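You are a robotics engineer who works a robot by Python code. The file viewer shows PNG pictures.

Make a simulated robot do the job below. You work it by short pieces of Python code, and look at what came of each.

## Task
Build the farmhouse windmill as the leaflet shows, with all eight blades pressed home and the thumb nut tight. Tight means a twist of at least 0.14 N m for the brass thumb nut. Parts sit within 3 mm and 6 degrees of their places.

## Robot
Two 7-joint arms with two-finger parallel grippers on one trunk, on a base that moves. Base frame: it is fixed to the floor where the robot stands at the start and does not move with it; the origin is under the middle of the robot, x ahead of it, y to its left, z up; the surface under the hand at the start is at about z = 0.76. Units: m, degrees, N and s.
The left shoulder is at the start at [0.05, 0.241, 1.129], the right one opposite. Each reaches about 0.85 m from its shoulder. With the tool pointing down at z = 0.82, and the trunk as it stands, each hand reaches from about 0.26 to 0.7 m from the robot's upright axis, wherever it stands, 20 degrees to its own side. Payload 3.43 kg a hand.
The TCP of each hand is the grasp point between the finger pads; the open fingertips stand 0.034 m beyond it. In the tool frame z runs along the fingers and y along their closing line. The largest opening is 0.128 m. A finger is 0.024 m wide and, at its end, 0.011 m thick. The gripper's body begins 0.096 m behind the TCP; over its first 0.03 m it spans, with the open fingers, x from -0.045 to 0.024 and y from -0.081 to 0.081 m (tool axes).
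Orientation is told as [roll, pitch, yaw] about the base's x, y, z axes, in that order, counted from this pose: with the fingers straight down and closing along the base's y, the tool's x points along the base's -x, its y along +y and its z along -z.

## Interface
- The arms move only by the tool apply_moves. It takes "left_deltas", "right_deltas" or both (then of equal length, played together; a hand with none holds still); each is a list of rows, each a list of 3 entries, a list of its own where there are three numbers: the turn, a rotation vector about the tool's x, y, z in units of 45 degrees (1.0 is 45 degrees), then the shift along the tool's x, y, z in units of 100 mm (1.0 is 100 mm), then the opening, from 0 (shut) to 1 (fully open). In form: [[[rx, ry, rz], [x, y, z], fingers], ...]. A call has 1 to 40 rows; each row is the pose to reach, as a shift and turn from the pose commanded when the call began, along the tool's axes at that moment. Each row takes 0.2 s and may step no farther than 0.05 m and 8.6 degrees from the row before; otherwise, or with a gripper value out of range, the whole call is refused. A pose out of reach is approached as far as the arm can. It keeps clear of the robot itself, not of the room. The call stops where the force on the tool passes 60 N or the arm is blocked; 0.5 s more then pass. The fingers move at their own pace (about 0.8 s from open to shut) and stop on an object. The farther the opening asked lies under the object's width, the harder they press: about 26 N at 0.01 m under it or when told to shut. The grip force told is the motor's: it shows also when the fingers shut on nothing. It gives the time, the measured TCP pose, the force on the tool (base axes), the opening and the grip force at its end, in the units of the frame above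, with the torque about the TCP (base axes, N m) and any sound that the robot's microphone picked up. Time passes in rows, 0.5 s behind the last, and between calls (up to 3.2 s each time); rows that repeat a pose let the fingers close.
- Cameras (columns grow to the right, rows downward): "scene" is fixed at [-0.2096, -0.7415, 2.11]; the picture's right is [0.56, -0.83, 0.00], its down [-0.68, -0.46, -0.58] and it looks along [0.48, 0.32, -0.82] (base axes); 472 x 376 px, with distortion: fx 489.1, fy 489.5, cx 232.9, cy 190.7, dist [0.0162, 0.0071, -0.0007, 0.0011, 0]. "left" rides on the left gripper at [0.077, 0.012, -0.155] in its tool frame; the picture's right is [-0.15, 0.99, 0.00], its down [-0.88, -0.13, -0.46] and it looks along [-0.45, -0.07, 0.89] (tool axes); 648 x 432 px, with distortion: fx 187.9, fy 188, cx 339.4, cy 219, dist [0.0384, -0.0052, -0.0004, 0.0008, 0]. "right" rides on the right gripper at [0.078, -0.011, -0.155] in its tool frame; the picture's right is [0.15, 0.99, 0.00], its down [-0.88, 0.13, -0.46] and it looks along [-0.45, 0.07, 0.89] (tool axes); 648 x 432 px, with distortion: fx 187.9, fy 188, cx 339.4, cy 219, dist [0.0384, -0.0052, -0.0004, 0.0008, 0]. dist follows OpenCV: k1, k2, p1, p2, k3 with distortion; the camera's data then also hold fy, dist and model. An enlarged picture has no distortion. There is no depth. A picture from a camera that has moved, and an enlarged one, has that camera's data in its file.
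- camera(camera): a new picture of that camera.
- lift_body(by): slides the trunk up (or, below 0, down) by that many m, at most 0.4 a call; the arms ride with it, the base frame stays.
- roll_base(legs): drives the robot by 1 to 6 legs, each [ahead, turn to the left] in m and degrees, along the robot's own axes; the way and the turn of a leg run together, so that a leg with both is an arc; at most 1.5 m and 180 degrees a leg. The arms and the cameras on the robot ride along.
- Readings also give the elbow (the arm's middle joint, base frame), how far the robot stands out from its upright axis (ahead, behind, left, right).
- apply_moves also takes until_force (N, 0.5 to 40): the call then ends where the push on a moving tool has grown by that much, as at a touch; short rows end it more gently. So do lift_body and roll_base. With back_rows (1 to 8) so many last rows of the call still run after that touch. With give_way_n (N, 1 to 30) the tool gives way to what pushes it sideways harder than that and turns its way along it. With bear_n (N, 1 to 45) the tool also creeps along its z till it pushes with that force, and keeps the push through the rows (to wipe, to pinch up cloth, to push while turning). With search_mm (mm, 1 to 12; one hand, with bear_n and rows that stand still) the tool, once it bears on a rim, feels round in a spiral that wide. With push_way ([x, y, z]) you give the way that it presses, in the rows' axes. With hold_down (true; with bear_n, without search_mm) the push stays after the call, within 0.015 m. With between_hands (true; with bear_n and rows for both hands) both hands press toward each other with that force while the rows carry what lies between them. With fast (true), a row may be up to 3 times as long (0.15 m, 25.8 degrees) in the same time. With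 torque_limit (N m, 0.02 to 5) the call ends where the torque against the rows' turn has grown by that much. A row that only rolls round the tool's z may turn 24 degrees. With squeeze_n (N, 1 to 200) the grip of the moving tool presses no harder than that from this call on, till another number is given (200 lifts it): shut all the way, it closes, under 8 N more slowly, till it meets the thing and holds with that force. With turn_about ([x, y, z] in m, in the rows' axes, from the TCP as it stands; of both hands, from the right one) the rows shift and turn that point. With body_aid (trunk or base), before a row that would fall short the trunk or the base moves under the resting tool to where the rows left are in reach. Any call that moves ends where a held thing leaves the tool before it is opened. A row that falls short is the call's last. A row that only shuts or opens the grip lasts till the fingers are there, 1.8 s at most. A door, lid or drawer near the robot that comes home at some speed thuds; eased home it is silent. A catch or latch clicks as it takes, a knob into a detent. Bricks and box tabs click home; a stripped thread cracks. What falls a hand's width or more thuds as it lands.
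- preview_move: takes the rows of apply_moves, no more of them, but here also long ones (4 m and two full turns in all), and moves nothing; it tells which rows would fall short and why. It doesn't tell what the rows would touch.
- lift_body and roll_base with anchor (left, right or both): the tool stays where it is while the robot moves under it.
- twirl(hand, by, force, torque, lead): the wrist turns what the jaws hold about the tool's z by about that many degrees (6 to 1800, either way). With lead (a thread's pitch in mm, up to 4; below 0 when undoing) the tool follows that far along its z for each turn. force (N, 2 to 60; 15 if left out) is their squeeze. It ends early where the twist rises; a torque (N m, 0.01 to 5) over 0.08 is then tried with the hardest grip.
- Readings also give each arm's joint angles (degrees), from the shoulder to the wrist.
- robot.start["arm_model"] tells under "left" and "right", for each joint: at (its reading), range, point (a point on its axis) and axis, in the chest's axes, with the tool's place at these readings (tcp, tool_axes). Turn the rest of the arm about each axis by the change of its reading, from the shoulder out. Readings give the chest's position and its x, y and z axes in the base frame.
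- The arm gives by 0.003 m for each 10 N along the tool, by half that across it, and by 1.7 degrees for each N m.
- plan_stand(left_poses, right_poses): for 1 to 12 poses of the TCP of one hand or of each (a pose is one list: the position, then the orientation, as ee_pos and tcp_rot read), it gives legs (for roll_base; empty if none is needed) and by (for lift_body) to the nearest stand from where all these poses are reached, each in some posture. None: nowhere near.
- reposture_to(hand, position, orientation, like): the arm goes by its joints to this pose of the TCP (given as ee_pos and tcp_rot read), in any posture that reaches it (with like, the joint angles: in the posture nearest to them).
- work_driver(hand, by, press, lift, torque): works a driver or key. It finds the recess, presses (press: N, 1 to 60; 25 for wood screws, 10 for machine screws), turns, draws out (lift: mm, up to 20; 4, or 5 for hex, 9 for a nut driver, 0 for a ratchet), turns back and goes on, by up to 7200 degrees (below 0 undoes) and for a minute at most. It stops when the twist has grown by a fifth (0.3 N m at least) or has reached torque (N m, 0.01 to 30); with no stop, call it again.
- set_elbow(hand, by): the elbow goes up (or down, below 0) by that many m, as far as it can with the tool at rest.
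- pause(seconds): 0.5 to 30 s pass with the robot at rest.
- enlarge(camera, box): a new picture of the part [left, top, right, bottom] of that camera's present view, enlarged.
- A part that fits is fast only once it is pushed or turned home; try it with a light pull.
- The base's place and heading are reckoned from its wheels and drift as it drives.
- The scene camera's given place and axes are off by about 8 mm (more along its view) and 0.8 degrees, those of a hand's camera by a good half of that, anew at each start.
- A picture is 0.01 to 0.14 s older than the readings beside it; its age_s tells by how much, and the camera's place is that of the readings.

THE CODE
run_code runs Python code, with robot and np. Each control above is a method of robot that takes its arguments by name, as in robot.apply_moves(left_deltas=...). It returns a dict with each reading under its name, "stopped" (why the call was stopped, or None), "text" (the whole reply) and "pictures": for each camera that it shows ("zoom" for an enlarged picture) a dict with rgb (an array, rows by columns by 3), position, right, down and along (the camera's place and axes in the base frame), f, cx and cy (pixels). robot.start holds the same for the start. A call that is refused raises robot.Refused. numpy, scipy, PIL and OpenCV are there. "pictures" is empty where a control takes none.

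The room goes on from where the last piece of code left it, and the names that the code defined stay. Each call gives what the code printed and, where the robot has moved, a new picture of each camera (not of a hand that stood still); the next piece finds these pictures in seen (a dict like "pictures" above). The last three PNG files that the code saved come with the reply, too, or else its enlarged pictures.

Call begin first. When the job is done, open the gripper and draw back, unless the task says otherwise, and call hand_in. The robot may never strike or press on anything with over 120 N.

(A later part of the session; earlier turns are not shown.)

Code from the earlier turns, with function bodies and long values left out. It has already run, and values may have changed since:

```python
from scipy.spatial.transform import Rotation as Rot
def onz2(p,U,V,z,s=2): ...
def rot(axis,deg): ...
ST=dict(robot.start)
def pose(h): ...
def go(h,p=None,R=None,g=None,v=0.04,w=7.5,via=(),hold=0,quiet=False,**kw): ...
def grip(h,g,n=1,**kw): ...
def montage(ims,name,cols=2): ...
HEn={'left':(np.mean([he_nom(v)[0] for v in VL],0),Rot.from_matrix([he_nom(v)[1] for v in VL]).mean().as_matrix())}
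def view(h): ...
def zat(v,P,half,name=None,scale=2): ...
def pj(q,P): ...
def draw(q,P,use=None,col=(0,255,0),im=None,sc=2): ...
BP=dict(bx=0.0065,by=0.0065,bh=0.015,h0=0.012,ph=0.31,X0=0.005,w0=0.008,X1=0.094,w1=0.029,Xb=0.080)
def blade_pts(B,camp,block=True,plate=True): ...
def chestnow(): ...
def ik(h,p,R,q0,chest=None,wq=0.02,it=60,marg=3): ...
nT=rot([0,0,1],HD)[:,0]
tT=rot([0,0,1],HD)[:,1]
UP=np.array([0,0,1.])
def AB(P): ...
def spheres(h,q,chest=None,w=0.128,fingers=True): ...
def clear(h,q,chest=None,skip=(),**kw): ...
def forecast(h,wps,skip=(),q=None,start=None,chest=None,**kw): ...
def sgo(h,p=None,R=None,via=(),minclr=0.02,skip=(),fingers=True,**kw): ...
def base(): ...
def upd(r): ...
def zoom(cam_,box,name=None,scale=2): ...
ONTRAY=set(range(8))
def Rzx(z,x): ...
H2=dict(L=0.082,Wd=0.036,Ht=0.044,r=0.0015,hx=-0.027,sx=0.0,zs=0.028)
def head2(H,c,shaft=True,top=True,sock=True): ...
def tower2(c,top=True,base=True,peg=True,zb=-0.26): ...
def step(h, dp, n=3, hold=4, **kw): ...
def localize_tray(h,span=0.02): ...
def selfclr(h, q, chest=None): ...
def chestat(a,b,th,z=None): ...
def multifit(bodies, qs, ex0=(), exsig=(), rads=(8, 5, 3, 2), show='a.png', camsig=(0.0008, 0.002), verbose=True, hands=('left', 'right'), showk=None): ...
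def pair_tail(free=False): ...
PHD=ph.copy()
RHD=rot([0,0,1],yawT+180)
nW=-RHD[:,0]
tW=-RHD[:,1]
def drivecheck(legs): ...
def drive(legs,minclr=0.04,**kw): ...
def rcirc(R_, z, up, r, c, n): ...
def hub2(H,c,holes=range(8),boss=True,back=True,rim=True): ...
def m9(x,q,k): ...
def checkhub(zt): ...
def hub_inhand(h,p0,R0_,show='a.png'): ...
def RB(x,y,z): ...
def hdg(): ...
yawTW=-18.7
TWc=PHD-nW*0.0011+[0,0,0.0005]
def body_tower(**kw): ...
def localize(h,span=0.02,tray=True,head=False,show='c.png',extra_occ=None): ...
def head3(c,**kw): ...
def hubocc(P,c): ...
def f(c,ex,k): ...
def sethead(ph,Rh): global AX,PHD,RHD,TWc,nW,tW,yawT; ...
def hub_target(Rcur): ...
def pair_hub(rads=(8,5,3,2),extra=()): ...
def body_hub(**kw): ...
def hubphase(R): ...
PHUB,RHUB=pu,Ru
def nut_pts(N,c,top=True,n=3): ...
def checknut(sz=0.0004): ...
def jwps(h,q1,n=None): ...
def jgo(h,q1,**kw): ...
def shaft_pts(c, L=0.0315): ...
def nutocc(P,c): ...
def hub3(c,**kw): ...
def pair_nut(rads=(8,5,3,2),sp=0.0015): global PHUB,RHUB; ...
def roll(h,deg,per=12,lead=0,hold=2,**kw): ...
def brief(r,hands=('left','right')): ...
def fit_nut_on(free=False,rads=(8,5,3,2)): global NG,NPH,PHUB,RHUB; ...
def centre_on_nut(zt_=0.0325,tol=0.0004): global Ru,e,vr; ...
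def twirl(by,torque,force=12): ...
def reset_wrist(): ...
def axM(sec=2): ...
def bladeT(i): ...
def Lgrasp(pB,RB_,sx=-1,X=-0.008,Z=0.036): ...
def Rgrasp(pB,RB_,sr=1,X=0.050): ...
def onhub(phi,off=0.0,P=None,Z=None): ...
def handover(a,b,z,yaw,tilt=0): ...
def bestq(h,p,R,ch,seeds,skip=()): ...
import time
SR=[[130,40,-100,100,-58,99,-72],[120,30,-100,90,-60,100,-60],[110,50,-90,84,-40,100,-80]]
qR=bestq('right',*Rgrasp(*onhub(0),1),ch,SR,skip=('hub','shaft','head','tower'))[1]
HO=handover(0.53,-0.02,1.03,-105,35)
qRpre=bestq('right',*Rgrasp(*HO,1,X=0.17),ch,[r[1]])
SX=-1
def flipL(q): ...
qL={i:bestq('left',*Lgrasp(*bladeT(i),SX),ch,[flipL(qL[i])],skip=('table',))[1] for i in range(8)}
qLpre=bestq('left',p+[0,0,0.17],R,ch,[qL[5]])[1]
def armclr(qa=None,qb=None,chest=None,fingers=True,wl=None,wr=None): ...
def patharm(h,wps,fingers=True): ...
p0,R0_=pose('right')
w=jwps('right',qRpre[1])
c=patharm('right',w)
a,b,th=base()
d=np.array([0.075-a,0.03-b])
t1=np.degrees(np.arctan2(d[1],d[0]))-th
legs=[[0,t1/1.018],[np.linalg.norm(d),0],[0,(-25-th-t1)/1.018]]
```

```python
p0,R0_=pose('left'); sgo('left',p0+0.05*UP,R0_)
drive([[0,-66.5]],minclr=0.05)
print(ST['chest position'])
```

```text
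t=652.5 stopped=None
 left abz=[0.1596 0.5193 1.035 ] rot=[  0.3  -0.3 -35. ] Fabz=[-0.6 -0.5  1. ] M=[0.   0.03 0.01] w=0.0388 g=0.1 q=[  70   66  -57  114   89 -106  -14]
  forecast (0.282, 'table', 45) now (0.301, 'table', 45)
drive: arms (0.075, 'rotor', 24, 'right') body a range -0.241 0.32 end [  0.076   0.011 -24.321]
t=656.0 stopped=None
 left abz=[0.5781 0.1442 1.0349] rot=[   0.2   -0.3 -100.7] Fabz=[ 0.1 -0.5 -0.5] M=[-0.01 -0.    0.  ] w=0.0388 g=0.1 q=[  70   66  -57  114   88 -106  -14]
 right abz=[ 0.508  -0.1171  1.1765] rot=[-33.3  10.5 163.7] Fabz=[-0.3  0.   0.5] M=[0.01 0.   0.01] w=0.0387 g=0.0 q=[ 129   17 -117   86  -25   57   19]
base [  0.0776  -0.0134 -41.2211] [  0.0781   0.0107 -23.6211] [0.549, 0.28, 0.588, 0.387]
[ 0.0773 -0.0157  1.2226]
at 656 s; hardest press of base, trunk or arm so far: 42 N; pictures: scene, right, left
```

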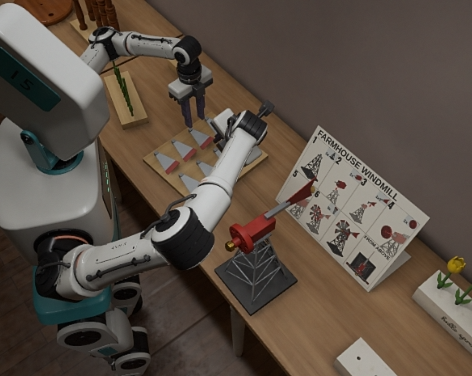

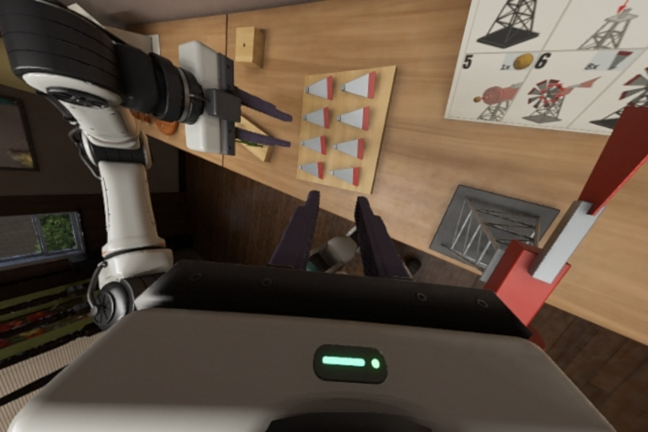

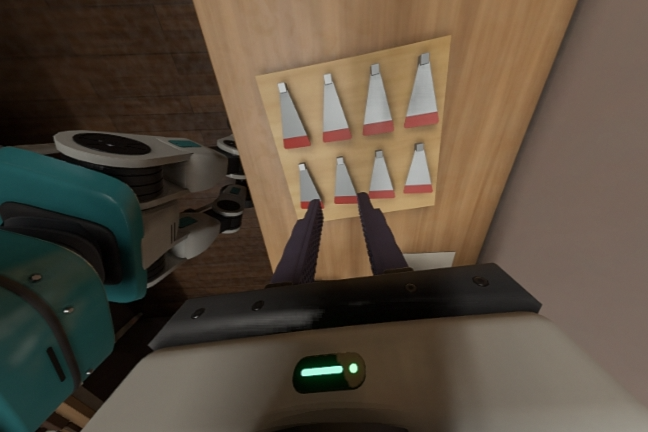

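```python
print(ONTRAY)
localize_tray('left',span=0.03)
v=view('right')
qs=[zat(v,TWc-[0,0,0.25],50),zat(v,PHD+[0,0,0.03],80)]
Rt=rot([0,0,1],yawTW)
P,T,U=tower2(Rt.T@(qs[0]['position']-TWc),top=False,peg=False); im1=draw(qs[0],P@Rt.T+TWc,U,sc=1)
P,T,U=head2(H2,RHD.T@(qs[1]['position']-PHD),sock=False,top=False); im2=draw(qs[1],P@RHD.T+PHD,U,sc=1)
montage([im1,im2],'a.png')
```

```text
{0, 1, 2, 3, 4, 5, 6, 7}
fit ['725/768 med0.14 in685']
drift [ 0.3658  7.0101  1.2891 -0.4445]
base [  0.0763   0.0161 -24.9101]
at 657 s; hardest press of base, trunk or arm so far: 42 N; pictures: scene, c.png, a.png
```

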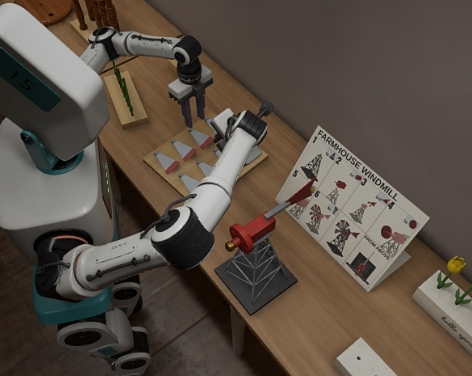

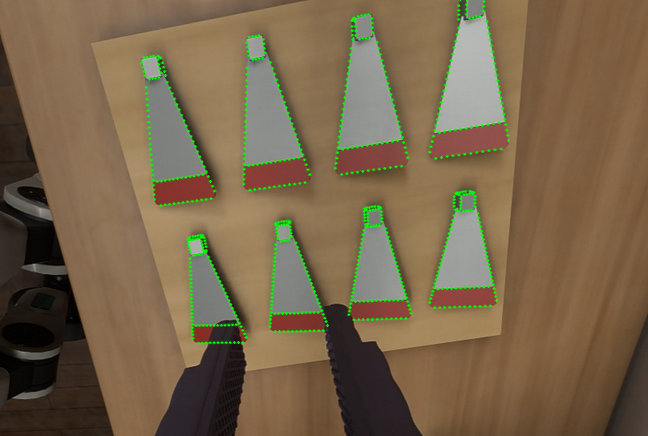

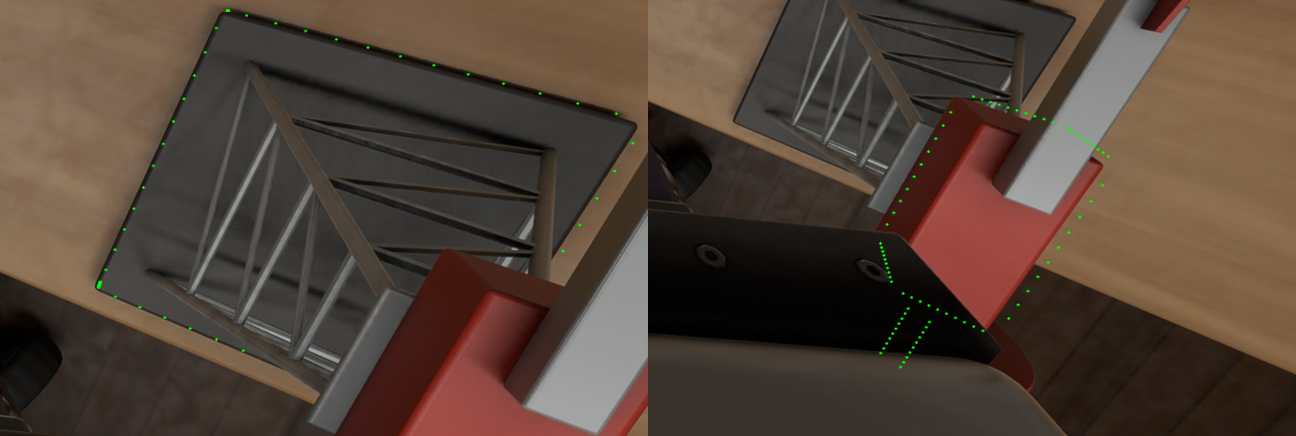

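```python
ch=chestnow()
qR=bestq('right',*Rgrasp(*onhub(0,0.01),1),ch,[qR],skip=('hub','shaft','head','tower','rotor'))[1]; print(qR)
qLho=bestq('left',*Lgrasp(*HO,SX),ch,[flipL([65,75,-70,114,-53,52,-59])])[1]; print(qLho)
tC,RCm=HEn['left']
def campose(C,yaw,pitch,roll_=0):
    z=(nT*np.cos(np.radians(yaw))+tT*np.sin(np.radians(yaw)))*np.cos(np.radians(pitch))-UP*np.sin(np.radians(pitch))
    R=Rzx(z,-UP)@rot([0,0,1],roll_); return C-R@tC,R
def fakecam(p,R): return dict(position=p+R@tC,right=(R@RCm)[:,0],down=(R@RCm)[:,1],along=(R@RCm)[:,2],f=188,cx=339,cy=219)
out=[]
for dn,dt,dz in [(-0.14,0.13,0.06),(-0.12,0.15,0.06),(-0.15,0.16,0.07),(-0.11,0.12,0.05),(-0.13,0.18,0.08)]:
  for yaw in (-75,-90,-105):
    for pitch in (15,30,45):
      for ro in (0,-25,25):
        C=PHUB+dn*nW+dt*tW+dz*UP; p,R=campose(C,yaw,pitch,ro); fc=fakecam(p,R)
        Pk=np.array([PHUB+0.045*UP,PHUB-0.045*UP,PHUB+0.13*UP-0.012*nW,PHUB+0.045*tW,PHUB-0.045*tW]); uv=pj(fc,Pk)
        if uv[:,1].min()<20 or uv[:,1].max()>255 or uv[:,0].max()>620: continue
        l=bestq('left',p,R,ch,[qLho])
        if l[1] is None: continue
        ac=armclr(l[1],qR,wl=0.03,wr=0.03); c=clear('left',l[1],w=0.03)
        out.append((min(l[2]/500,ac,c[0],l[3],(-l[1][5]-5)/400),(dn,dt,dz,yaw,pitch,ro),l,ac,c,uv[0]))
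out.sort(key=lambda o:-o[0])
for o in out[:16]: print(round(o[0],3),o[1],np.round(o[2][1]).astype(int),np.round(o[2][2:4],2),round(o[3],3),o[4],np.round(o[5]))
```

```text
[ 122.5603   38.3367 -103.9853  106.5468  -64.2053   89.405   -68.2418]
[ 64.3375  77.8855 -69.4315 113.6284 129.7854 -53.1633 -62.0726]
0.02 (-0.13, 0.18, 0.08, -90, 15, -25) [ 38  -2 -56 132  21 -75  46] [11.51  0.02] 0.02 (0.031, 'rotor', 24) [462. 179.]
0.012 (-0.12, 0.15, 0.06, -75, 30, 25) [ 59  -7 -77 121  15 -88  30] [16.15  0.01] 0.035 (0.045, 'rotor', 24) [471. 151.]
0.002 (-0.13, 0.18, 0.08, -75, 15, 0) [ 46  -5 -67 133   2 -86  40] [10.83  0.  ] 0.003 (0.039, 'rotor', 45) [420. 132.]
-0.0 (-0.12, 0.15, 0.06, -75, 15, 0) [ 41  -6 -66 126   0 -79  36] [16.98  0.02] -0.0 (0.027, 'rotor', 24) [433. 148.]
-0.005 (-0.15, 0.16, 0.07, -75, 15, -25) [ 35  -7 -62 131   0 -82  54] [13.45  0.  ] -0.005 (0.029, 'rotor', 45) [427. 182.]
-0.008 (-0.15, 0.16, 0.07, -75, 15, 0) [ 43  -9 -70 129  -2 -85  40] [14.31 -0.01] 0.026 (0.059, 'rotor', 24) [453. 136.]
-0.009 (-0.13, 0.18, 0.08, -75, 30, 25) [ 63  -6 -77 127  19 -94  34] [16.58 -0.01] 0.041 (0.066, 'shaft', 45) [449. 143.]
-0.013 (-0.13, 0.18, 0.08, -75, 15, -25) [ 38  -3 -58 134   5 -83  54] [9.95 0.02] -0.013 (0.009, 'rotor', 45) [404. 166.]
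-0.019 (-0.15, 0.16, 0.07, -75, 30, 25) [ 61 -11 -79 123  15 -93  34] [12.32 -0.02] 0.061 (0.077, 'rotor', 24) [488. 130.]
at 657 s; hardest press of base, trunk or arm so far: 42 N; pictures: none, as the robot has not moved
```

```python
out=[]
t0=time.time()
for dn,dt,dz in [(-0.08,0.16,0.06),(-0.06,0.2,0.06),(-0.10,0.2,0.07),(-0.08,0.25,0.07),(-0.11,0.16,0.03),(-0.08,0.2,0.0)]:
  for yaw in (-90,-105,-120,-135):
    for pitch in (10,25,40):
      for ro in (0,-30,30):
        C=PHUB+dn*nW+dt*tW+dz*UP; p,R=campose(C,yaw,pitch,ro); fc=fakecam(p,R)
        Pk=np.array([PHUB+0.045*UP,PHUB-0.045*UP,PHUB+0.13*UP-0.012*nW,PHUB+0.045*tW,PHUB-0.045*tW]); uv=pj(fc,Pk)
        if uv[:,1].min()<10 or uv[:,1].max()>262 or uv[:,0].max()>630: continue
        l=bestq('left',p,R,ch,[qLho,[30,20,-50,120,-120,50,40]])
        if l[1] is None: continue
        ac=armclr(l[1],qR,wl=0.03,wr=0.03); c=clear('left',l[1],w=0.03)
        out.append((min(l[2]/500,ac,c[0],l[3]),(dn,dt,dz,yaw,pitch,ro),l,ac,c,uv[0]))
out.sort(key=lambda o:-o[0])
for o in out[:20]: print(round(o[0],3),o[1],np.round(o[2][1]).astype(int),np.round(o[2][2:4],2),round(o[3],3),o[4],np.round(o[5]))
print(time.time()-t0)
```

```text
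0.022 (-0.1, 0.2, 0.07, -105, 25, 0) [ 53   8 -63 133  43 -69  25] [11.15  0.04] 0.053 (0.043, 'rotor', 24) [525. 157.]
0.022 (-0.1, 0.2, 0.07, -90, 25, 0) [ 50   5 -63 133  28 -79  34] [10.88  0.04] 0.028 (0.036, 'rotor', 24) [446. 174.]
0.02 (-0.06, 0.2, 0.06, -90, 25, 30) [ 50  10 -67 134  26 -74   6] [9.82 0.04] 0.029 (0.038, 'rotor', 24) [437. 144.]
0.013 (-0.1, 0.2, 0.07, -90, 40, 30) [ 64   2 -76 131  37 -84  20] [13.16  0.01] 0.069 (0.058, 'rotor', 24) [510. 153.]
0.01 (-0.08, 0.25, 0.07, -105, 10, -30) [ 39  22 -47 139  55 -54  38] [5.15 0.08] 0.05 (0.038, 'rotor', 39) [445. 183.]
0.008 (-0.08, 0.25, 0.07, -120, 25, 0) [ 60  24 -64 140  66 -55  14] [4.09 0.01] 0.081 (0.071, 'rotor', 24) [572. 152.]
0.007 (-0.08, 0.25, 0.07, -90, 40, 30) [ 62  12 -73 140  39 -85  19] [3.55 0.01] 0.087 (0.065, 'rotor', 24) [473. 183.]
0.006 (-0.08, 0.25, 0.07, -105, 25, 0) [ 53  19 -60 141  49 -67  25] [3.   0.03] 0.08 (0.063, 'rotor', 24) [475. 172.]
0.002 (-0.1, 0.2, 0.07, -90, 25, 30) [ 51   3 -71 136  21 -80  11] [8.04 0.  ] 0.059 (0.072, 'rotor', 24) [473. 104.]
-0.0 (-0.06, 0.2, 0.06, -105, 10, -30) [ 42  16 -50 128  55 -51  33] [16.36  0.08] -0.0 (0.007, 'rotor', 33) [438. 186.]
-0.003 (-0.1, 0.2, 0.07, -90, 10, -30) [ 31   3 -47 135  27 -68  42] [8.62 0.02] -0.003 (0.016, 'rotor', 37) [423. 172.]
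-0.006 (-0.06, 0.2, 0.06, -90, 10, 0) [ 35   8 -51 135  26 -64  17] [8.79 0.04] -0.006 (0.014, 'rotor', 39) [404. 135.]
-0.01 (-0.06, 0.2, 0.06, -90, 10, -30) [ 33   9 -44 131  35 -62  38] [12.74  0.04] -0.01 (-0.006, 'rotor', 41) [386. 166.]
-0.014 (-0.08, 0.16, 0.06, -90, 10, -30) [ 32   0 -47 126  28 -63  37] [18.3   0.02] -0.014 (-0.004, 'rotor', 24) [421. 177.]
-0.016 (-0.11, 0.16, 0.03, -90, 10, 0) [ 24  -3 -59 130  13 -63  12] [14.42 -0.02] 0.033 (0.02, 'rotor', 24) [484. 160.]
-0.017 (-0.08, 0.2, 0.0, -90, 10, 30) [ 16   8 -61 136  10 -55 -19] [ 8.26 -0.02] 0.051 (0.045, 'rotor', 24) [461. 137.]
1.977391242980957
at 657 s; hardest press of base, trunk or arm so far: 42 N; pictures: none, as the robot has not moved
```

```python
t0=time.time()
def obs_search(chs,qR_,top=4):
  out=[]
  for dn,dt,dz in [(-0.08,0.16,0.06),(-0.10,0.2,0.07),(-0.12,0.16,0.06),(-0.05,0.22,0.04),(-0.13,0.2,0.05)]:
    for yaw in (-90,-105,-120):
      for pitch in (10,25,40):
        for ro in (0,-30,30):
          C=PHUB+dn*nW+dt*tW+dz*UP; p,R=campose(C,yaw,pitch,ro); fc=fakecam(p,R)
          Pk=np.array([PHUB+0.045*UP,PHUB-0.045*UP,PHUB+0.13*UP-0.012*nW,PHUB+0.045*tW,PHUB-0.045*tW]); uv=pj(fc,Pk)
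          if uv[:,1].min()<10 or uv[:,1].max()>262 or uv[:,0].max()>630: continue
          l=bestq('left',p,R,chs,[[50,15,-60,125,45,-65,20]])
          if l[1] is None: continue
          ac=armclr(l[1],qR_,chs,wl=0.03,wr=0.03); c=clear('left',l[1],chs,w=0.03)
          out.append((min(l[2]/500,ac,c[0],l[3]),(dn,dt,dz,yaw,pitch,ro),l,ac,c,uv[0]))
  out.sort(key=lambda o:-o[0])
  for o in out[:top]: print('   ',round(o[0],3),o[1],np.round(o[2][1]).astype(int),np.round(o[2][2:4],2),round(o[3],3),o[4],np.round(o[5]))
for a,b,th in [(0.07,0.10,-25),(0.07,0.13,-20),(0.04,0.10,-25),(0.07,0.10,-15),(0.02,0.08,-30)]:
    chs=chestat(a,b,th,1.222); o=[]
    for i in (3,7):
        r=bestq('left',*Lgrasp(*bladeT(i),SX),chs,[qL[i]],skip=('table',)); o.append('%d:%s'%(i,'--' if r[1] is None else '%d/%d'%(r[2],r[1][3])))
    for phi in (45,0):
        r=bestq('right',*Rgrasp(*onhub(phi),1),chs,SR,skip=('hub','shaft','head','tower','rotor')); o.append('%d:%s'%(phi,'--' if r[1] is None else '%s m%d'%(np.round(r[1]).astype(int),r[2])))
    print((a,b,th),*o); obs_search(chs,r[1])
print(time.time()-t0)
```

```text
(0.07, 0.1, -25) 3:45/64 7:42/52 45:[  99   50  -97   62  -40  101 -116] m13 0:[ 121   44 -106   97  -68   93  -83] m22
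    0.047 (-0.05, 0.22, 0.04, -105, 25, 30) [ 58   9 -73 120  42 -53  -6] [23.58  0.08] 0.089 (0.047, 'rotor', 24) [500. 127.]
    0.039 (-0.1, 0.2, 0.07, -105, 25, 0) [ 56  -3 -65 114  43 -64  19] [19.71  0.06] 0.055 (0.043, 'rotor', 24) [525. 157.]
    0.038 (-0.05, 0.22, 0.04, -90, 10, 30) [ 49   8 -70 123  14 -52   8] [20.99  0.07] 0.038 (0.044, 'rotor', 37) [404. 125.]
    0.037 (-0.05, 0.22, 0.04, -105, 10, 0) [ 48  10 -60 119  46 -44   9] [25.17  0.07] 0.046 (0.037, 'rotor', 35) [452. 149.]
(0.07, 0.13, -20) 3:43/56 7:34/36 45:[ 101   58  -99   61  -41  104 -119] m10 0:[ 123   54 -108   99  -70   96  -86] m19
    0.047 (-0.05, 0.22, 0.04, -105, 25, 30) [ 60   0 -75 110  46 -50 -11] [23.34  0.08] 0.089 (0.047, 'rotor', 24) [500. 127.]
    0.038 (-0.05, 0.22, 0.04, -90, 10, 30) [ 52   0 -73 113  16 -47   6] [22.58  0.06] 0.038 (0.044, 'rotor', 37) [404. 125.]
    0.037 (-0.05, 0.22, 0.04, -105, 10, 0) [ 51   1 -64 108  51 -41   4] [23.88  0.06] 0.046 (0.037, 'rotor', 35) [452. 149.]
    0.034 (-0.05, 0.22, 0.04, -90, 25, 30) [ 59  -3 -75 108  29 -57   5] [20.    0.07] 0.042 (0.034, 'rotor', 24) [435. 171.]
(0.04, 0.1, -25) 3:44/51 7:33/35 45:[  97   44  -95   53  -42  104 -117] m11 0:[ 119   39 -106   89  -68   93  -86] m22
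    0.047 (-0.05, 0.22, 0.04, -105, 25, 30) [ 59  12 -71 118  48 -50 -11] [25.94  0.1 ] 0.089 (0.047, 'rotor', 24) [500. 127.]
    0.044 (-0.1, 0.2, 0.07, -90, 25, 30) [ 61  -1 -72 116  27 -66  11] [22.12  0.07] 0.063 (0.072, 'rotor', 24) [473. 104.]
    0.043 (-0.1, 0.2, 0.07, -105, 25, 0) [ 57   0 -62 112  48 -61  15] [22.78  0.07] 0.055 (0.043, 'rotor', 24) [525. 157.]
    0.038 (-0.05, 0.22, 0.04, -90, 10, 30) [ 50  11 -68 121  19 -47   5] [23.12  0.08] 0.038 (0.044, 'rotor', 37) [404. 125.]
(0.07, 0.1, -15) 3:42/48 7:22/24 45:[ 107   69 -104   75  -40   99 -113] m16 0:[ 125   60 -108  107  -70   97  -78] m17
    0.047 (-0.05, 0.22, 0.04, -105, 25, 30) [ 60   1 -76 113  50 -49 -14] [23.62  0.06] 0.089 (0.047, 'rotor', 24) [500. 127.]
    0.038 (-0.05, 0.22, 0.04, -90, 10, 30) [ 52   0 -74 116  20 -46   4] [23.27  0.06] 0.038 (0.044, 'rotor', 37) [404. 125.]
    0.037 (-0.05, 0.22, 0.04, -105, 10, 0) [ 51   1 -64 110  55 -42   0] [23.98  0.06] 0.046 (0.037, 'rotor', 35) [452. 149.]
    0.034 (-0.05, 0.22, 0.04, -90, 25, 30) [ 59  -3 -76 111  32 -57   3] [20.35  0.07] 0.042 (0.034, 'rotor', 24) [435. 171.]
(0.02, 0.08, -30) 3:45/49 7:35/37 45:[  95   29  -92   41  -43  106 -119] m9 0:[ 116   26 -105   80  -67   92  -88] m23
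    0.052 (-0.1, 0.2, 0.07, -90, 40, 30) [ 64   6 -71 118  40 -77  10] [26.07  0.09] 0.073 (0.058, 'rotor', 24) [510. 153.]
    0.043 (-0.1, 0.2, 0.07, -105, 25, 0) [ 55   9 -59 119  49 -63  16] [24.89  0.08] 0.055 (0.043, 'rotor', 24) [525. 157.]
    0.041 (-0.1, 0.2, 0.07, -90, 25, 30) [ 59   8 -69 123  28 -68  11] [20.69  0.08] 0.063 (0.072, 'rotor', 24) [473. 104.]
    0.039 (-0.05, 0.22, 0.04, -105, 25, 30) [ 56  22 -67 125  49 -51 -11] [19.46  0.12] 0.089 (0.047, 'rotor', 24) [500. 127.]
6.159729480743408
at 657 s; hardest press of base, trunk or arm so far: 42 N; pictures: none, as the robot has not moved
```

```python
legs=[[-0.14,0],[0,24.5],[0.11,0],[0,-24.5]]
drive(legs,minclr=0.05)
localize_tray('left',span=0.02)
ch=chestnow()
for b in (-0.02,0.02,0.05):
  for a in (0.5,0.53):
    T=handover(a,b,1.03,-105,35)
    l=bestq('left',*Lgrasp(*T,SX),ch,[qLho]); r=bestq('right',*Rgrasp(*T,1),ch,[qR]); print(a,b,np.round(l[1]),np.round(l[2:],2),np.round(r[1]),np.round(r[2:],2))
```

```text
drive: arms (0.057, 'stems', 45, 'left') body a range -0.368 0.3 end [  0.059   0.074 -24.91 ]
t=661.8 stopped=None
 left abz=[0.5612 0.1967 1.0353] rot=[   0.2   -0.3 -101.9] Fabz=[0.7 0.1 0.4] M=[-0.    0.01  0.02] w=0.0388 g=0.1 q=[  70   66  -57  114   88 -106  -14]
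 right abz=[ 0.4871 -0.0635  1.1759] rot=[-33.2  10.5 162.7] Fabz=[ 0.4  0.1 -0.4] M=[-0.03  0.02 -0.02] w=0.0387 g=0.1 q=[ 129   17 -117   86  -25   57   19]
base [  0.0742   0.0489 -42.2101] [  0.0559   0.069  -24.6101] [0.548, 0.28, 0.588, 0.386]
fit ['703/788 med0.14 in671']
drift [-0.6531  0.229   0.0845 -0.2219]
base [  0.0565   0.0697 -24.6946]
0.5 -0.02 [ 68.  69. -72. 115. 121. -49. -51.] [29.27  0.2   0.15] [ 117.   15. -117.   90.  -35.   46.   22.] [30.01  0.11  0.05]
0.53 -0.02 [ 68.  66. -71. 108. 123. -52. -55.] [36.26  0.21  0.14] [ 113.   11. -114.   81.  -36.   51.   20.] [32.57  0.11  0.07]
0.5 0.02 [ 65.  76. -70. 116. 127. -51. -58.] [27.99  0.19  0.17] [ 118.    9. -117.   89.  -34.   43.   25.] [29.77  0.09  0.07]
0.53 0.02 [ 66.  73. -70. 109. 128. -54. -61.] [35.02  0.22  0.16] [ 114.    6. -115.   80.  -35.   48.   24.] [29.25  0.1   0.09]
0.5 0.05 [ 64.  81. -70. 116. 131. -53. -63.] [27.71  0.19  0.18] [ 119.    5. -117.   88.  -33.   41.   28.] [27.64  0.09  0.09]
0.53 0.05 [ 64.  77. -69. 109. 132. -56. -65.] [32.23  0.22  0.17] [ 115.    2. -115.   79.  -35.   46.   26.] [25.15  0.09  0.1 ]
at 662 s; hardest press of base, trunk or arm so far: 42 N; pictures: scene, right, left, c.png
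```

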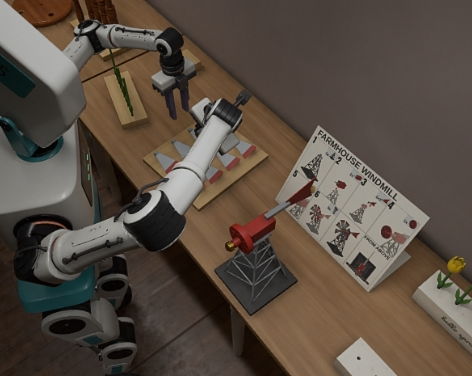

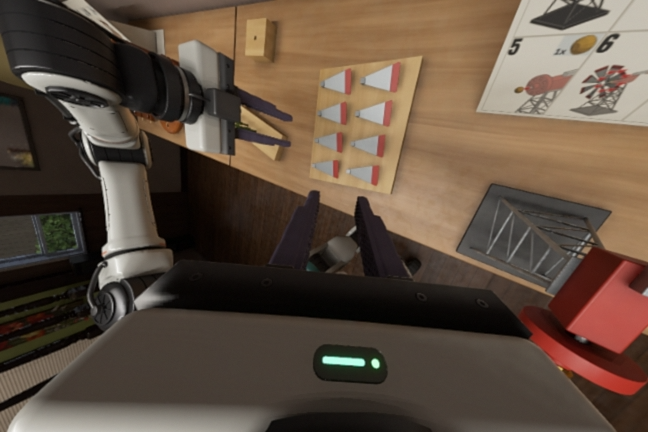

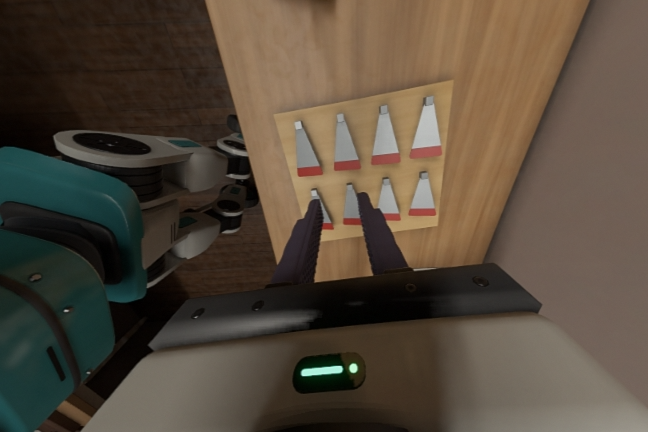

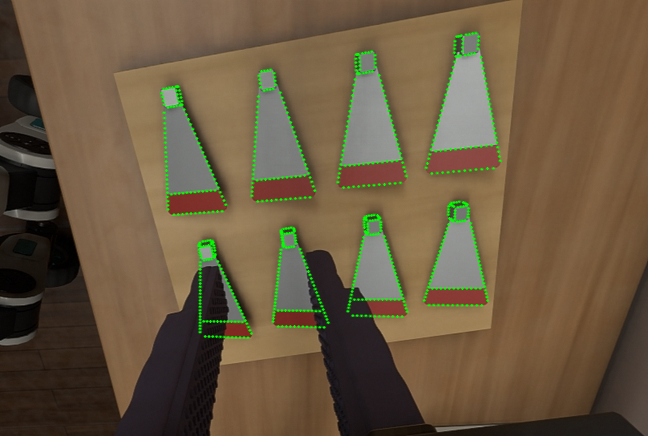

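```python
HO=handover(0.52,0.01,1.03,-105,35)
def safe(h,p,R=None,via=(),arm=0.03,af=True,**kw):
    c=patharm(h,list(via)+[(p,R)],fingers=af)
    if c[0]<arm or c[1]<0.015: raise Exception('arm/self clearance %s'%(c,))
    return sgo(h,p,R,via=via,**kw)
IB=4
p,R=Lgrasp(*bladeT(IB),SX)
safe('left',p+[0,0,0.045],R,via=[(p+[0,0,0.12],R)],g=0.27)
v=view('left'); pB,RB_=bladeT(IB)
q1=zat(v,pB+RB_@[0.0,0,0.01],22,'z1.png'); q2=zat(v,pB+RB_@[0.04,0,0.01],55,'z2.png')
```

```text
t=664.0 stopped=None
 left abz=[0.5005 0.145  0.8602] rot=[   0.1    0.  -102. ] Fabz=[-0.4 -0.6 -0.2] M=[0.01 0.   0.03] w=0.0345 g=0.1 q=[ 51  58 -69 119  66 -88  -2]
  forecast (0.063, 'table', 44) now (0.062, 'table', 44)
at 665 s; hardest press of base, trunk or arm so far: 42 N; pictures: scene, left, z1.png, z2.png
```

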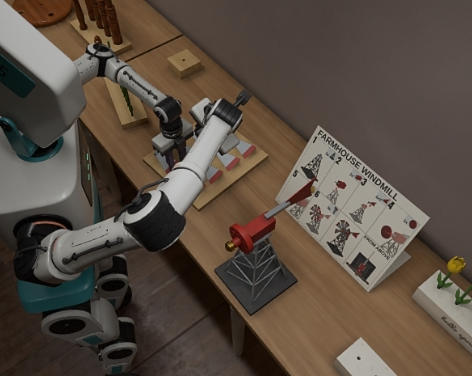

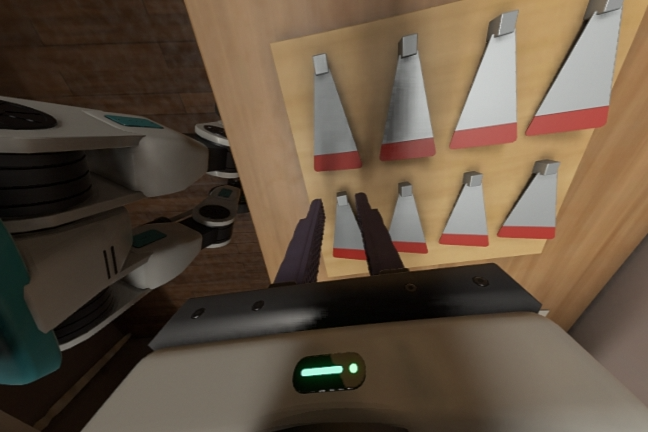

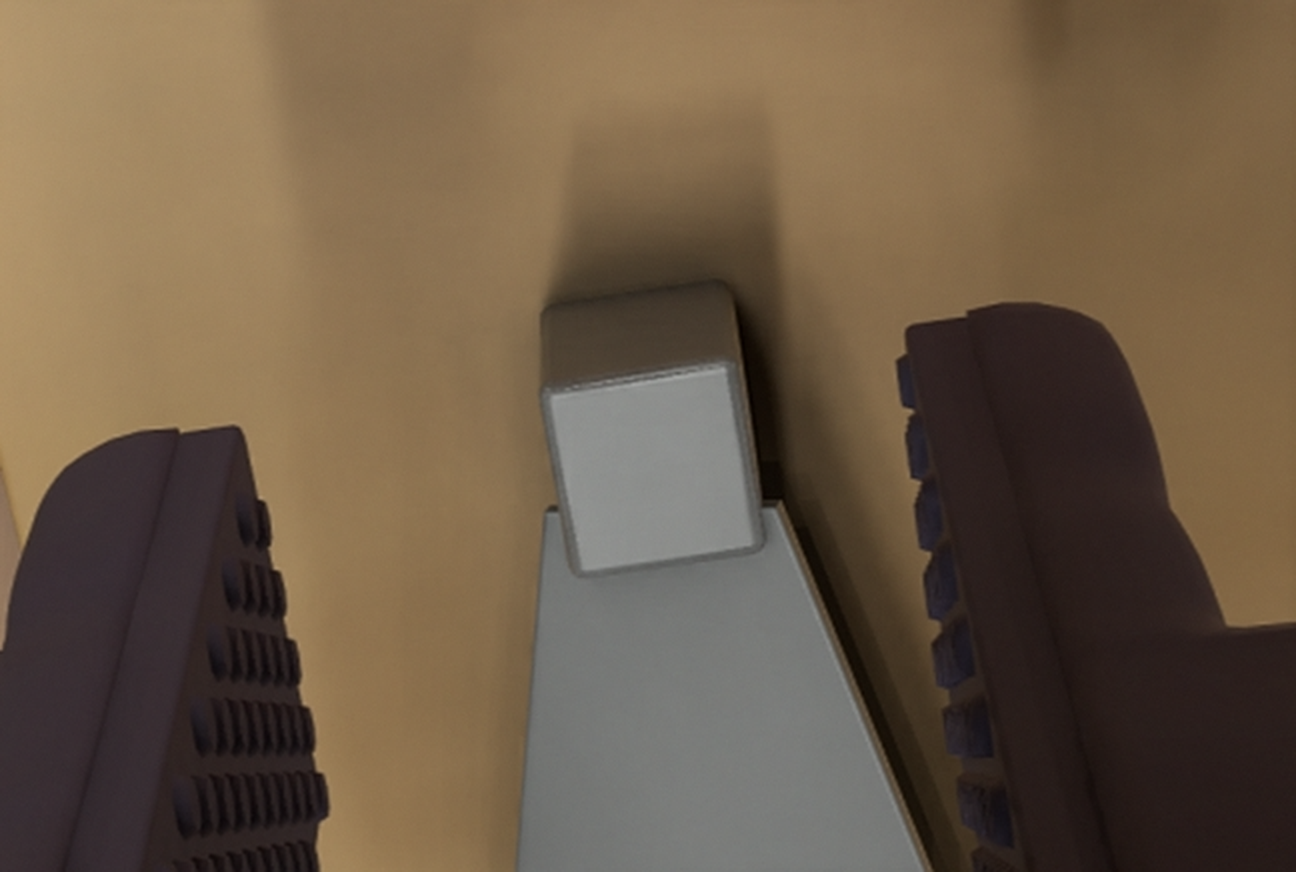

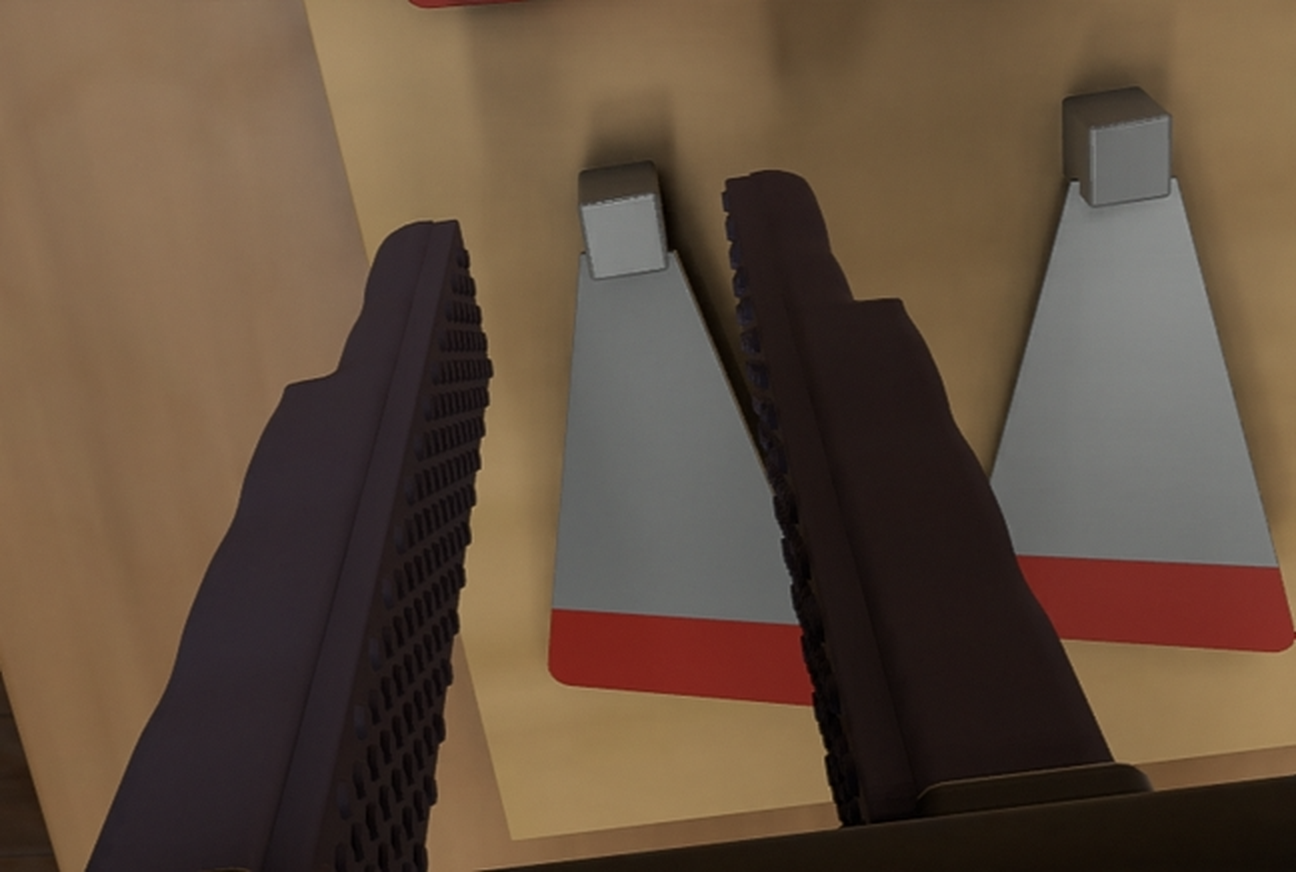

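```python
(pp,RR),=multifit([dict(p=pB,R=RB_,sp=0.002,sr=np.array([0.002,0.002,0.02]),f=lambda c,ex,k:blade_pts(BP,c))],[q1,q2],rads=(10,6,4,2.5))[0]
print(RB_.T@(pp-pB)*1000,np.degrees(Rot.from_matrix(RB_.T@RR).as_rotvec()))
for U,V,z in ((779,501,0.0150),(545,508,0.0101)):
    print(RR.T@(onz2(q1,U,V,pp[2]+z)-pp)*1000)
```

```text
fit ['47/89 med0.73 in29', '89/89 med0.42 in74']
[-0.3928  1.1131  0.8171] [-0.0732  0.1281 -0.3642]
[ 3.479   7.2929 15.0172]
[ 3.7311 -8.0272 10.098 ]
at 665 s; hardest press of base, trunk or arm so far: 42 N; pictures: a.png
```

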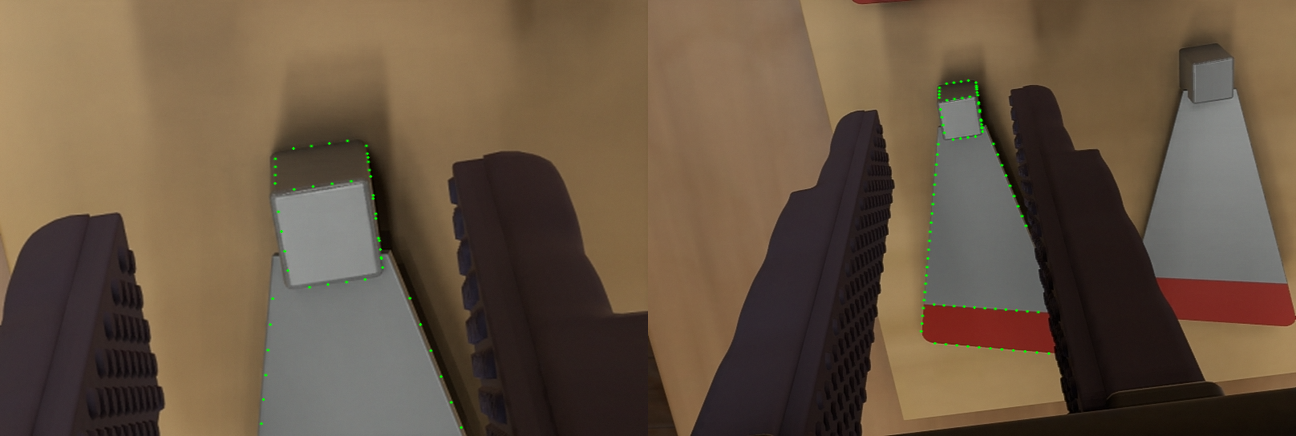

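```python
GX=-0.0097; GZ=0.0368
pB2=pB+RB_@[-0.0003,0.0007,0]
p,R=Lgrasp(pB2,RB_,SX,X=GX,Z=GZ)
go('left',p+[0,0,0.012],R,v=0.012,g=0.2)
go('left',p,R,v=0.004,until_force=4)
v=view('left'); q1=zat(v,pB+RB_@[0.0,0,0.01],30,'z1.png'); q2=zat(v,pB+RB_@[0.04,0,0.01],60)
(pp,RR),=multifit([dict(p=pB2,R=RB_,sp=0.002,sr=np.array([0.002,0.002,0.02]),f=lambda c,ex,k:blade_pts(BP,c))],[q1,q2],rads=(10,6,4,2.5))[0]
print('tcp in blade',RR.T@(v['pa']-pp)*1000,np.degrees(Rot.from_matrix(R.T@v['Ra']).as_rotvec()))
```

```text
t=665.6 stopped=None
 left abz=[0.5036 0.1498 0.8254] rot=[   0.1    0.  -102. ] Fabz=[ 0.  -0.1  0.1] M=[ 0.04  0.01 -0.01] w=0.0258 g=0.0 q=[ 47  58 -71 116  63 -83  -4]
t=666.6 stopped=None
 left abz=[0.5021 0.149  0.8159] rot=[  -0.1    0.3 -101.5] Fabz=[ 0.5 -0.7 -0.3] M=[-0.02 -0.01  0.  ] w=0.0258 g=0.0 q=[ 47  57 -71 115  62 -83  -3]
fit ['42/69 med0.93 in24', '68/69 med0.52 in49']
tcp in blade [-9.7382 -1.0704 37.9315] [ 0.1601  0.3259 -0.3962]
at 667 s; hardest press of base, trunk or arm so far: 42 N; pictures: scene, left, z1.png, a.png
```

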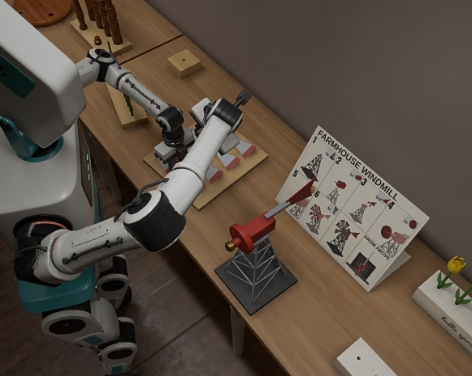

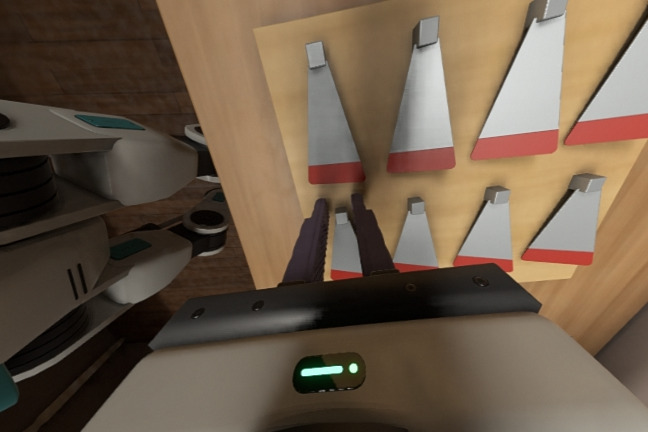

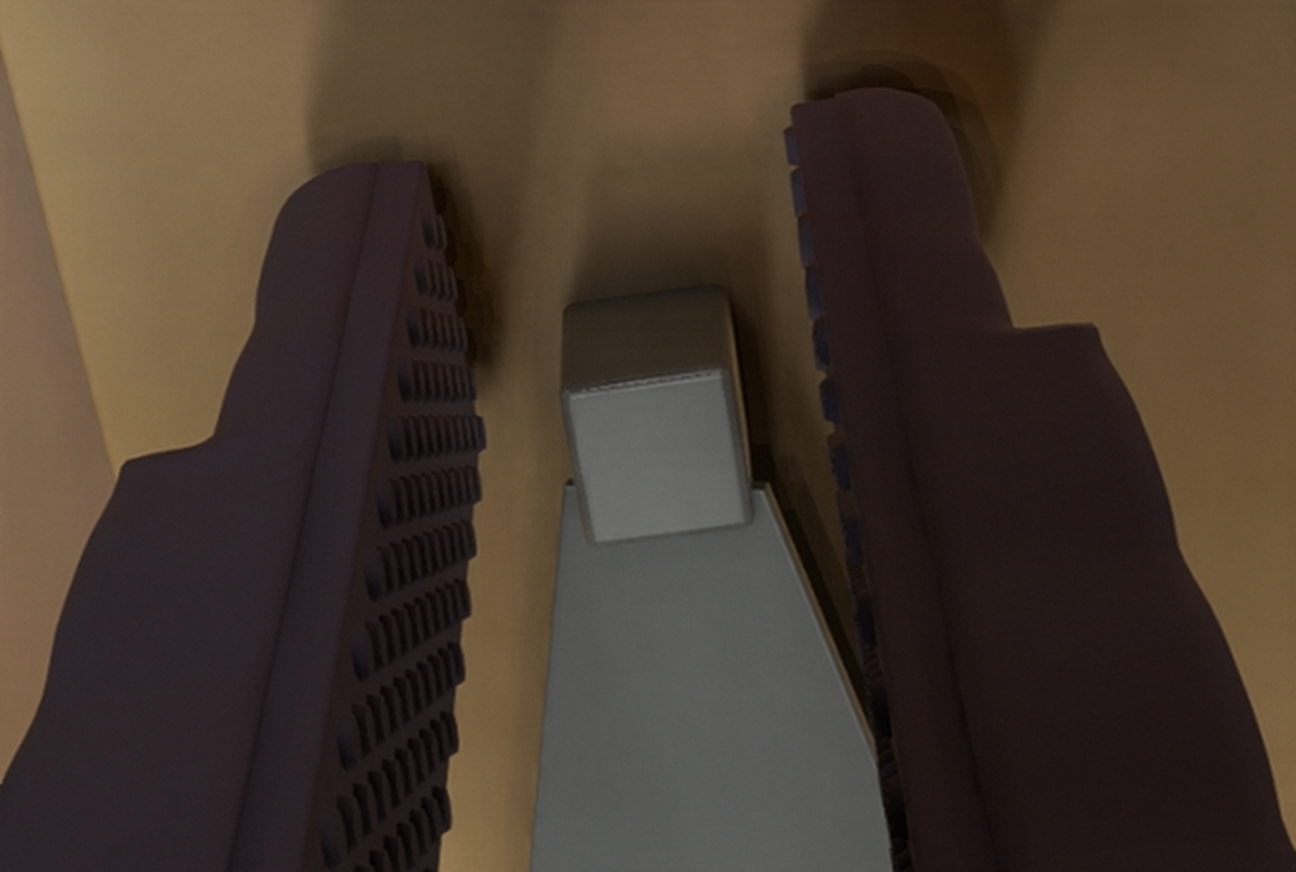

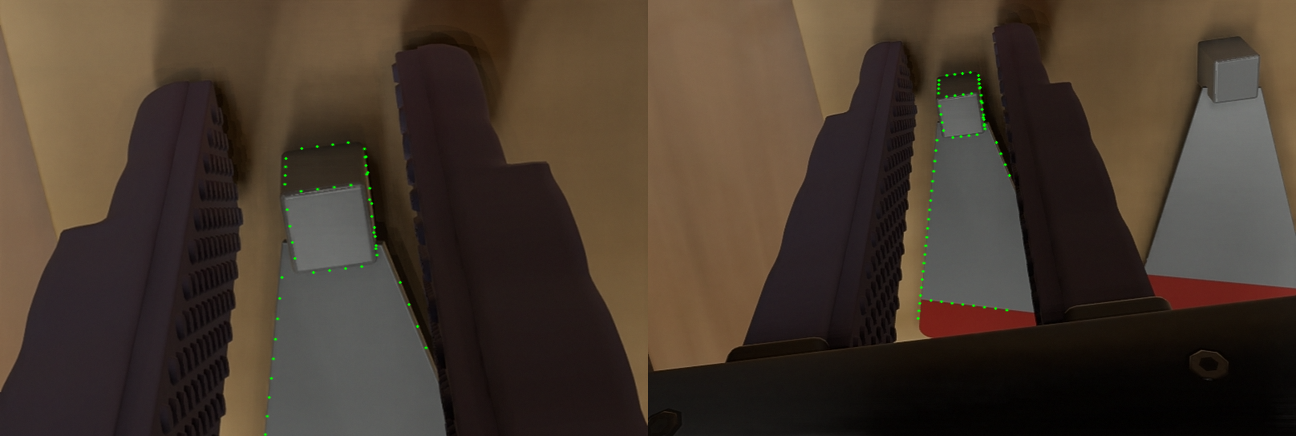

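```python
step('left',RB_@[0,0.0007,-0.0007],n=1,hold=0)
grip('left',0.0,3)
print(ST['left_force'])
r=step('left',[0,0,0.02],n=8,hold=0,until_force=12)
z=zoom('left',[295,180,385,260],'z1.png')
```

```text
t=667.4 stopped=None
 left abz=[0.5022 0.1492 0.816 ] rot=[  -0.1    0.3 -101.5] Fabz=[0.2 0.7 0. ] M=[-0.02 -0.01  0.02] w=0.0258 g=0.0 q=[ 47  57 -71 115  62 -83  -3]
t=668.8 stopped=None
 left abz=[0.5037 0.1491 0.8157] rot=[  -0.1    0.3 -101.5] Fabz=[ 0.8 -0.7 -0.2] M=[-0.02  0.01 -0.03] w=0.0119 g=26.1 q=[ 47  57 -71 114  62 -83  -4]
[ 0.5538 -0.9292 -0.2   ]
t=670.9 stopped=None
 left abz=[0.5037 0.1485 0.8355] rot=[  -0.1    0.3 -101.5] Fabz=[ 0.3 -0.4 -0.3] M=[ 0.03  0.05 -0.04] w=0.0119 g=26.3 q=[ 50  58 -72 116  64 -84  -3]
at 671 s; hardest press of base, trunk or arm so far: 42 N; pictures: scene, left, z1.png
```

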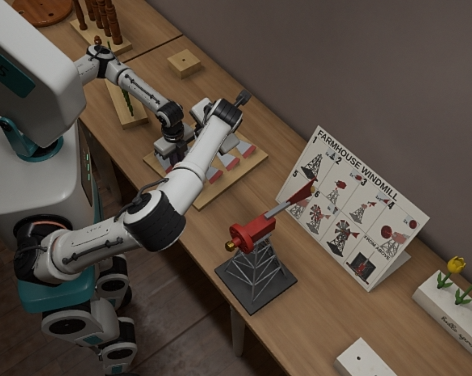

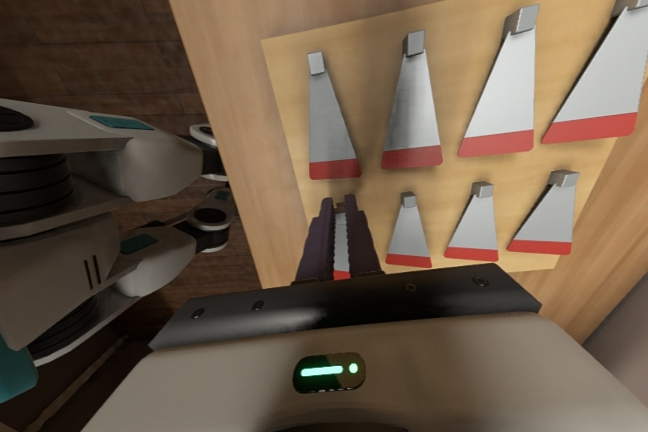

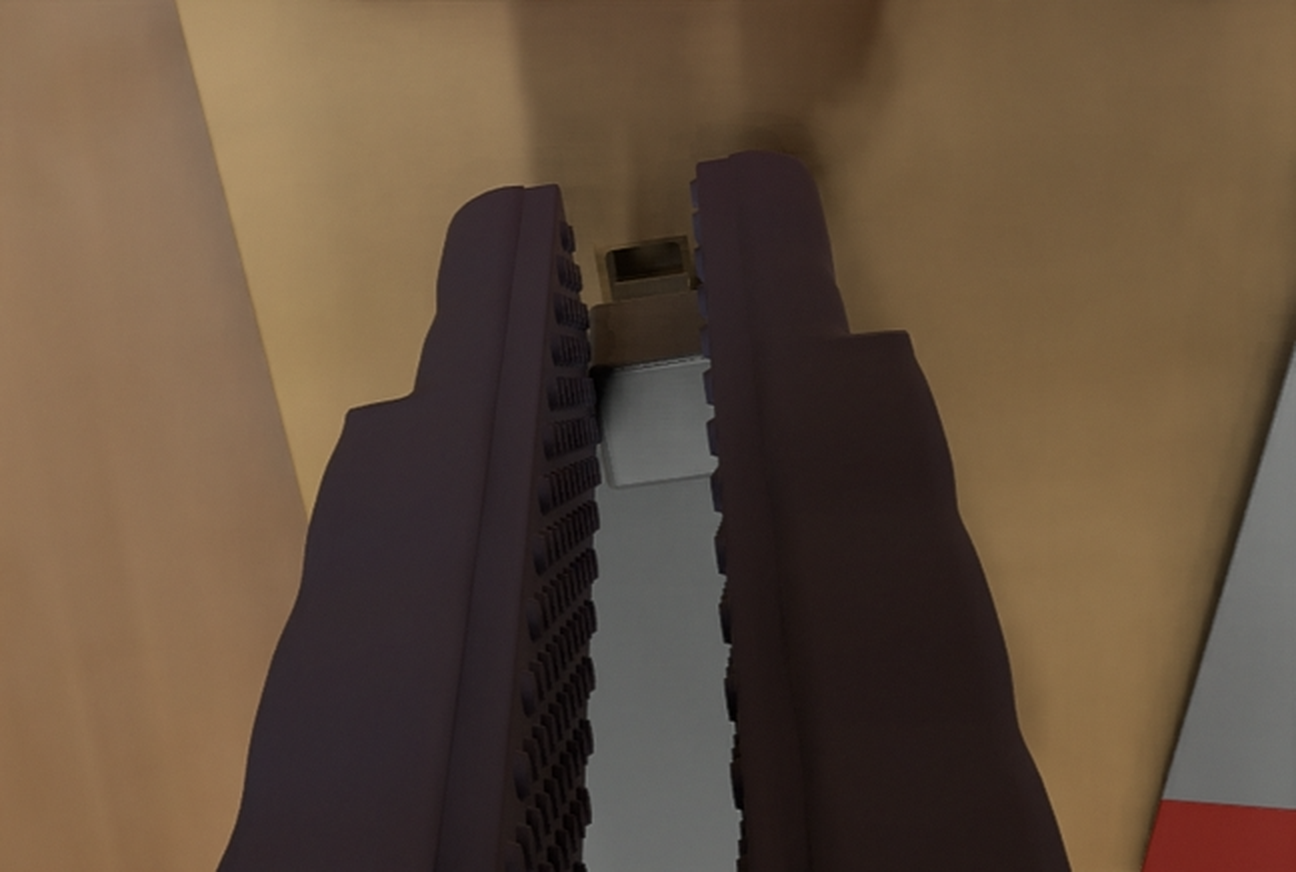

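```python
ONTRAY.discard(IB)
GZ=0.0372
p0,R0_=pose('left'); safe('left',p0+[0,0,0.10],R0_,quiet=True)
safe('right',*Rgrasp(*HO,1,X=0.19),g=0.2)
p,R=Lgrasp(*HO,SX,X=GX,Z=GZ); safe('left',p,R)
v=view('right'); q1=zat(v,HO[0]+HO[1]@[0.03,0,0.01],50,'z1.png')
```

```text
t=672.9 stopped=None
 right abz=[ 0.4929 -0.0869  1.1909] rot=[-33.6  10.1 162.3] Fabz=[-0.5  0.1  0.2] M=[-0.01 -0.01  0.02] w=0.0256 g=0.1 q=[ 128   19 -116   82  -24   62   17]
  forecast (0.09, 'rotor', 24) now (0.09, 'rotor', 24)
t=675.1 stopped=None
 left abz=[0.5277 0.0439 1.0464] rot=[   0.1  -55.5 -122.7] Fabz=[ 0.4 -0.3 -0.7] M=[ 0.01 -0.02 -0.02] w=0.0118 g=25.9 q=[ 48  69 -47 111 120 -59 -54]
  forecast (0.118, 'stems', 18) now (0.126, 'stems', 18)
at 676 s; hardest press of base, trunk or arm so far: 42 N; pictures: scene, right, left, z1.png
```

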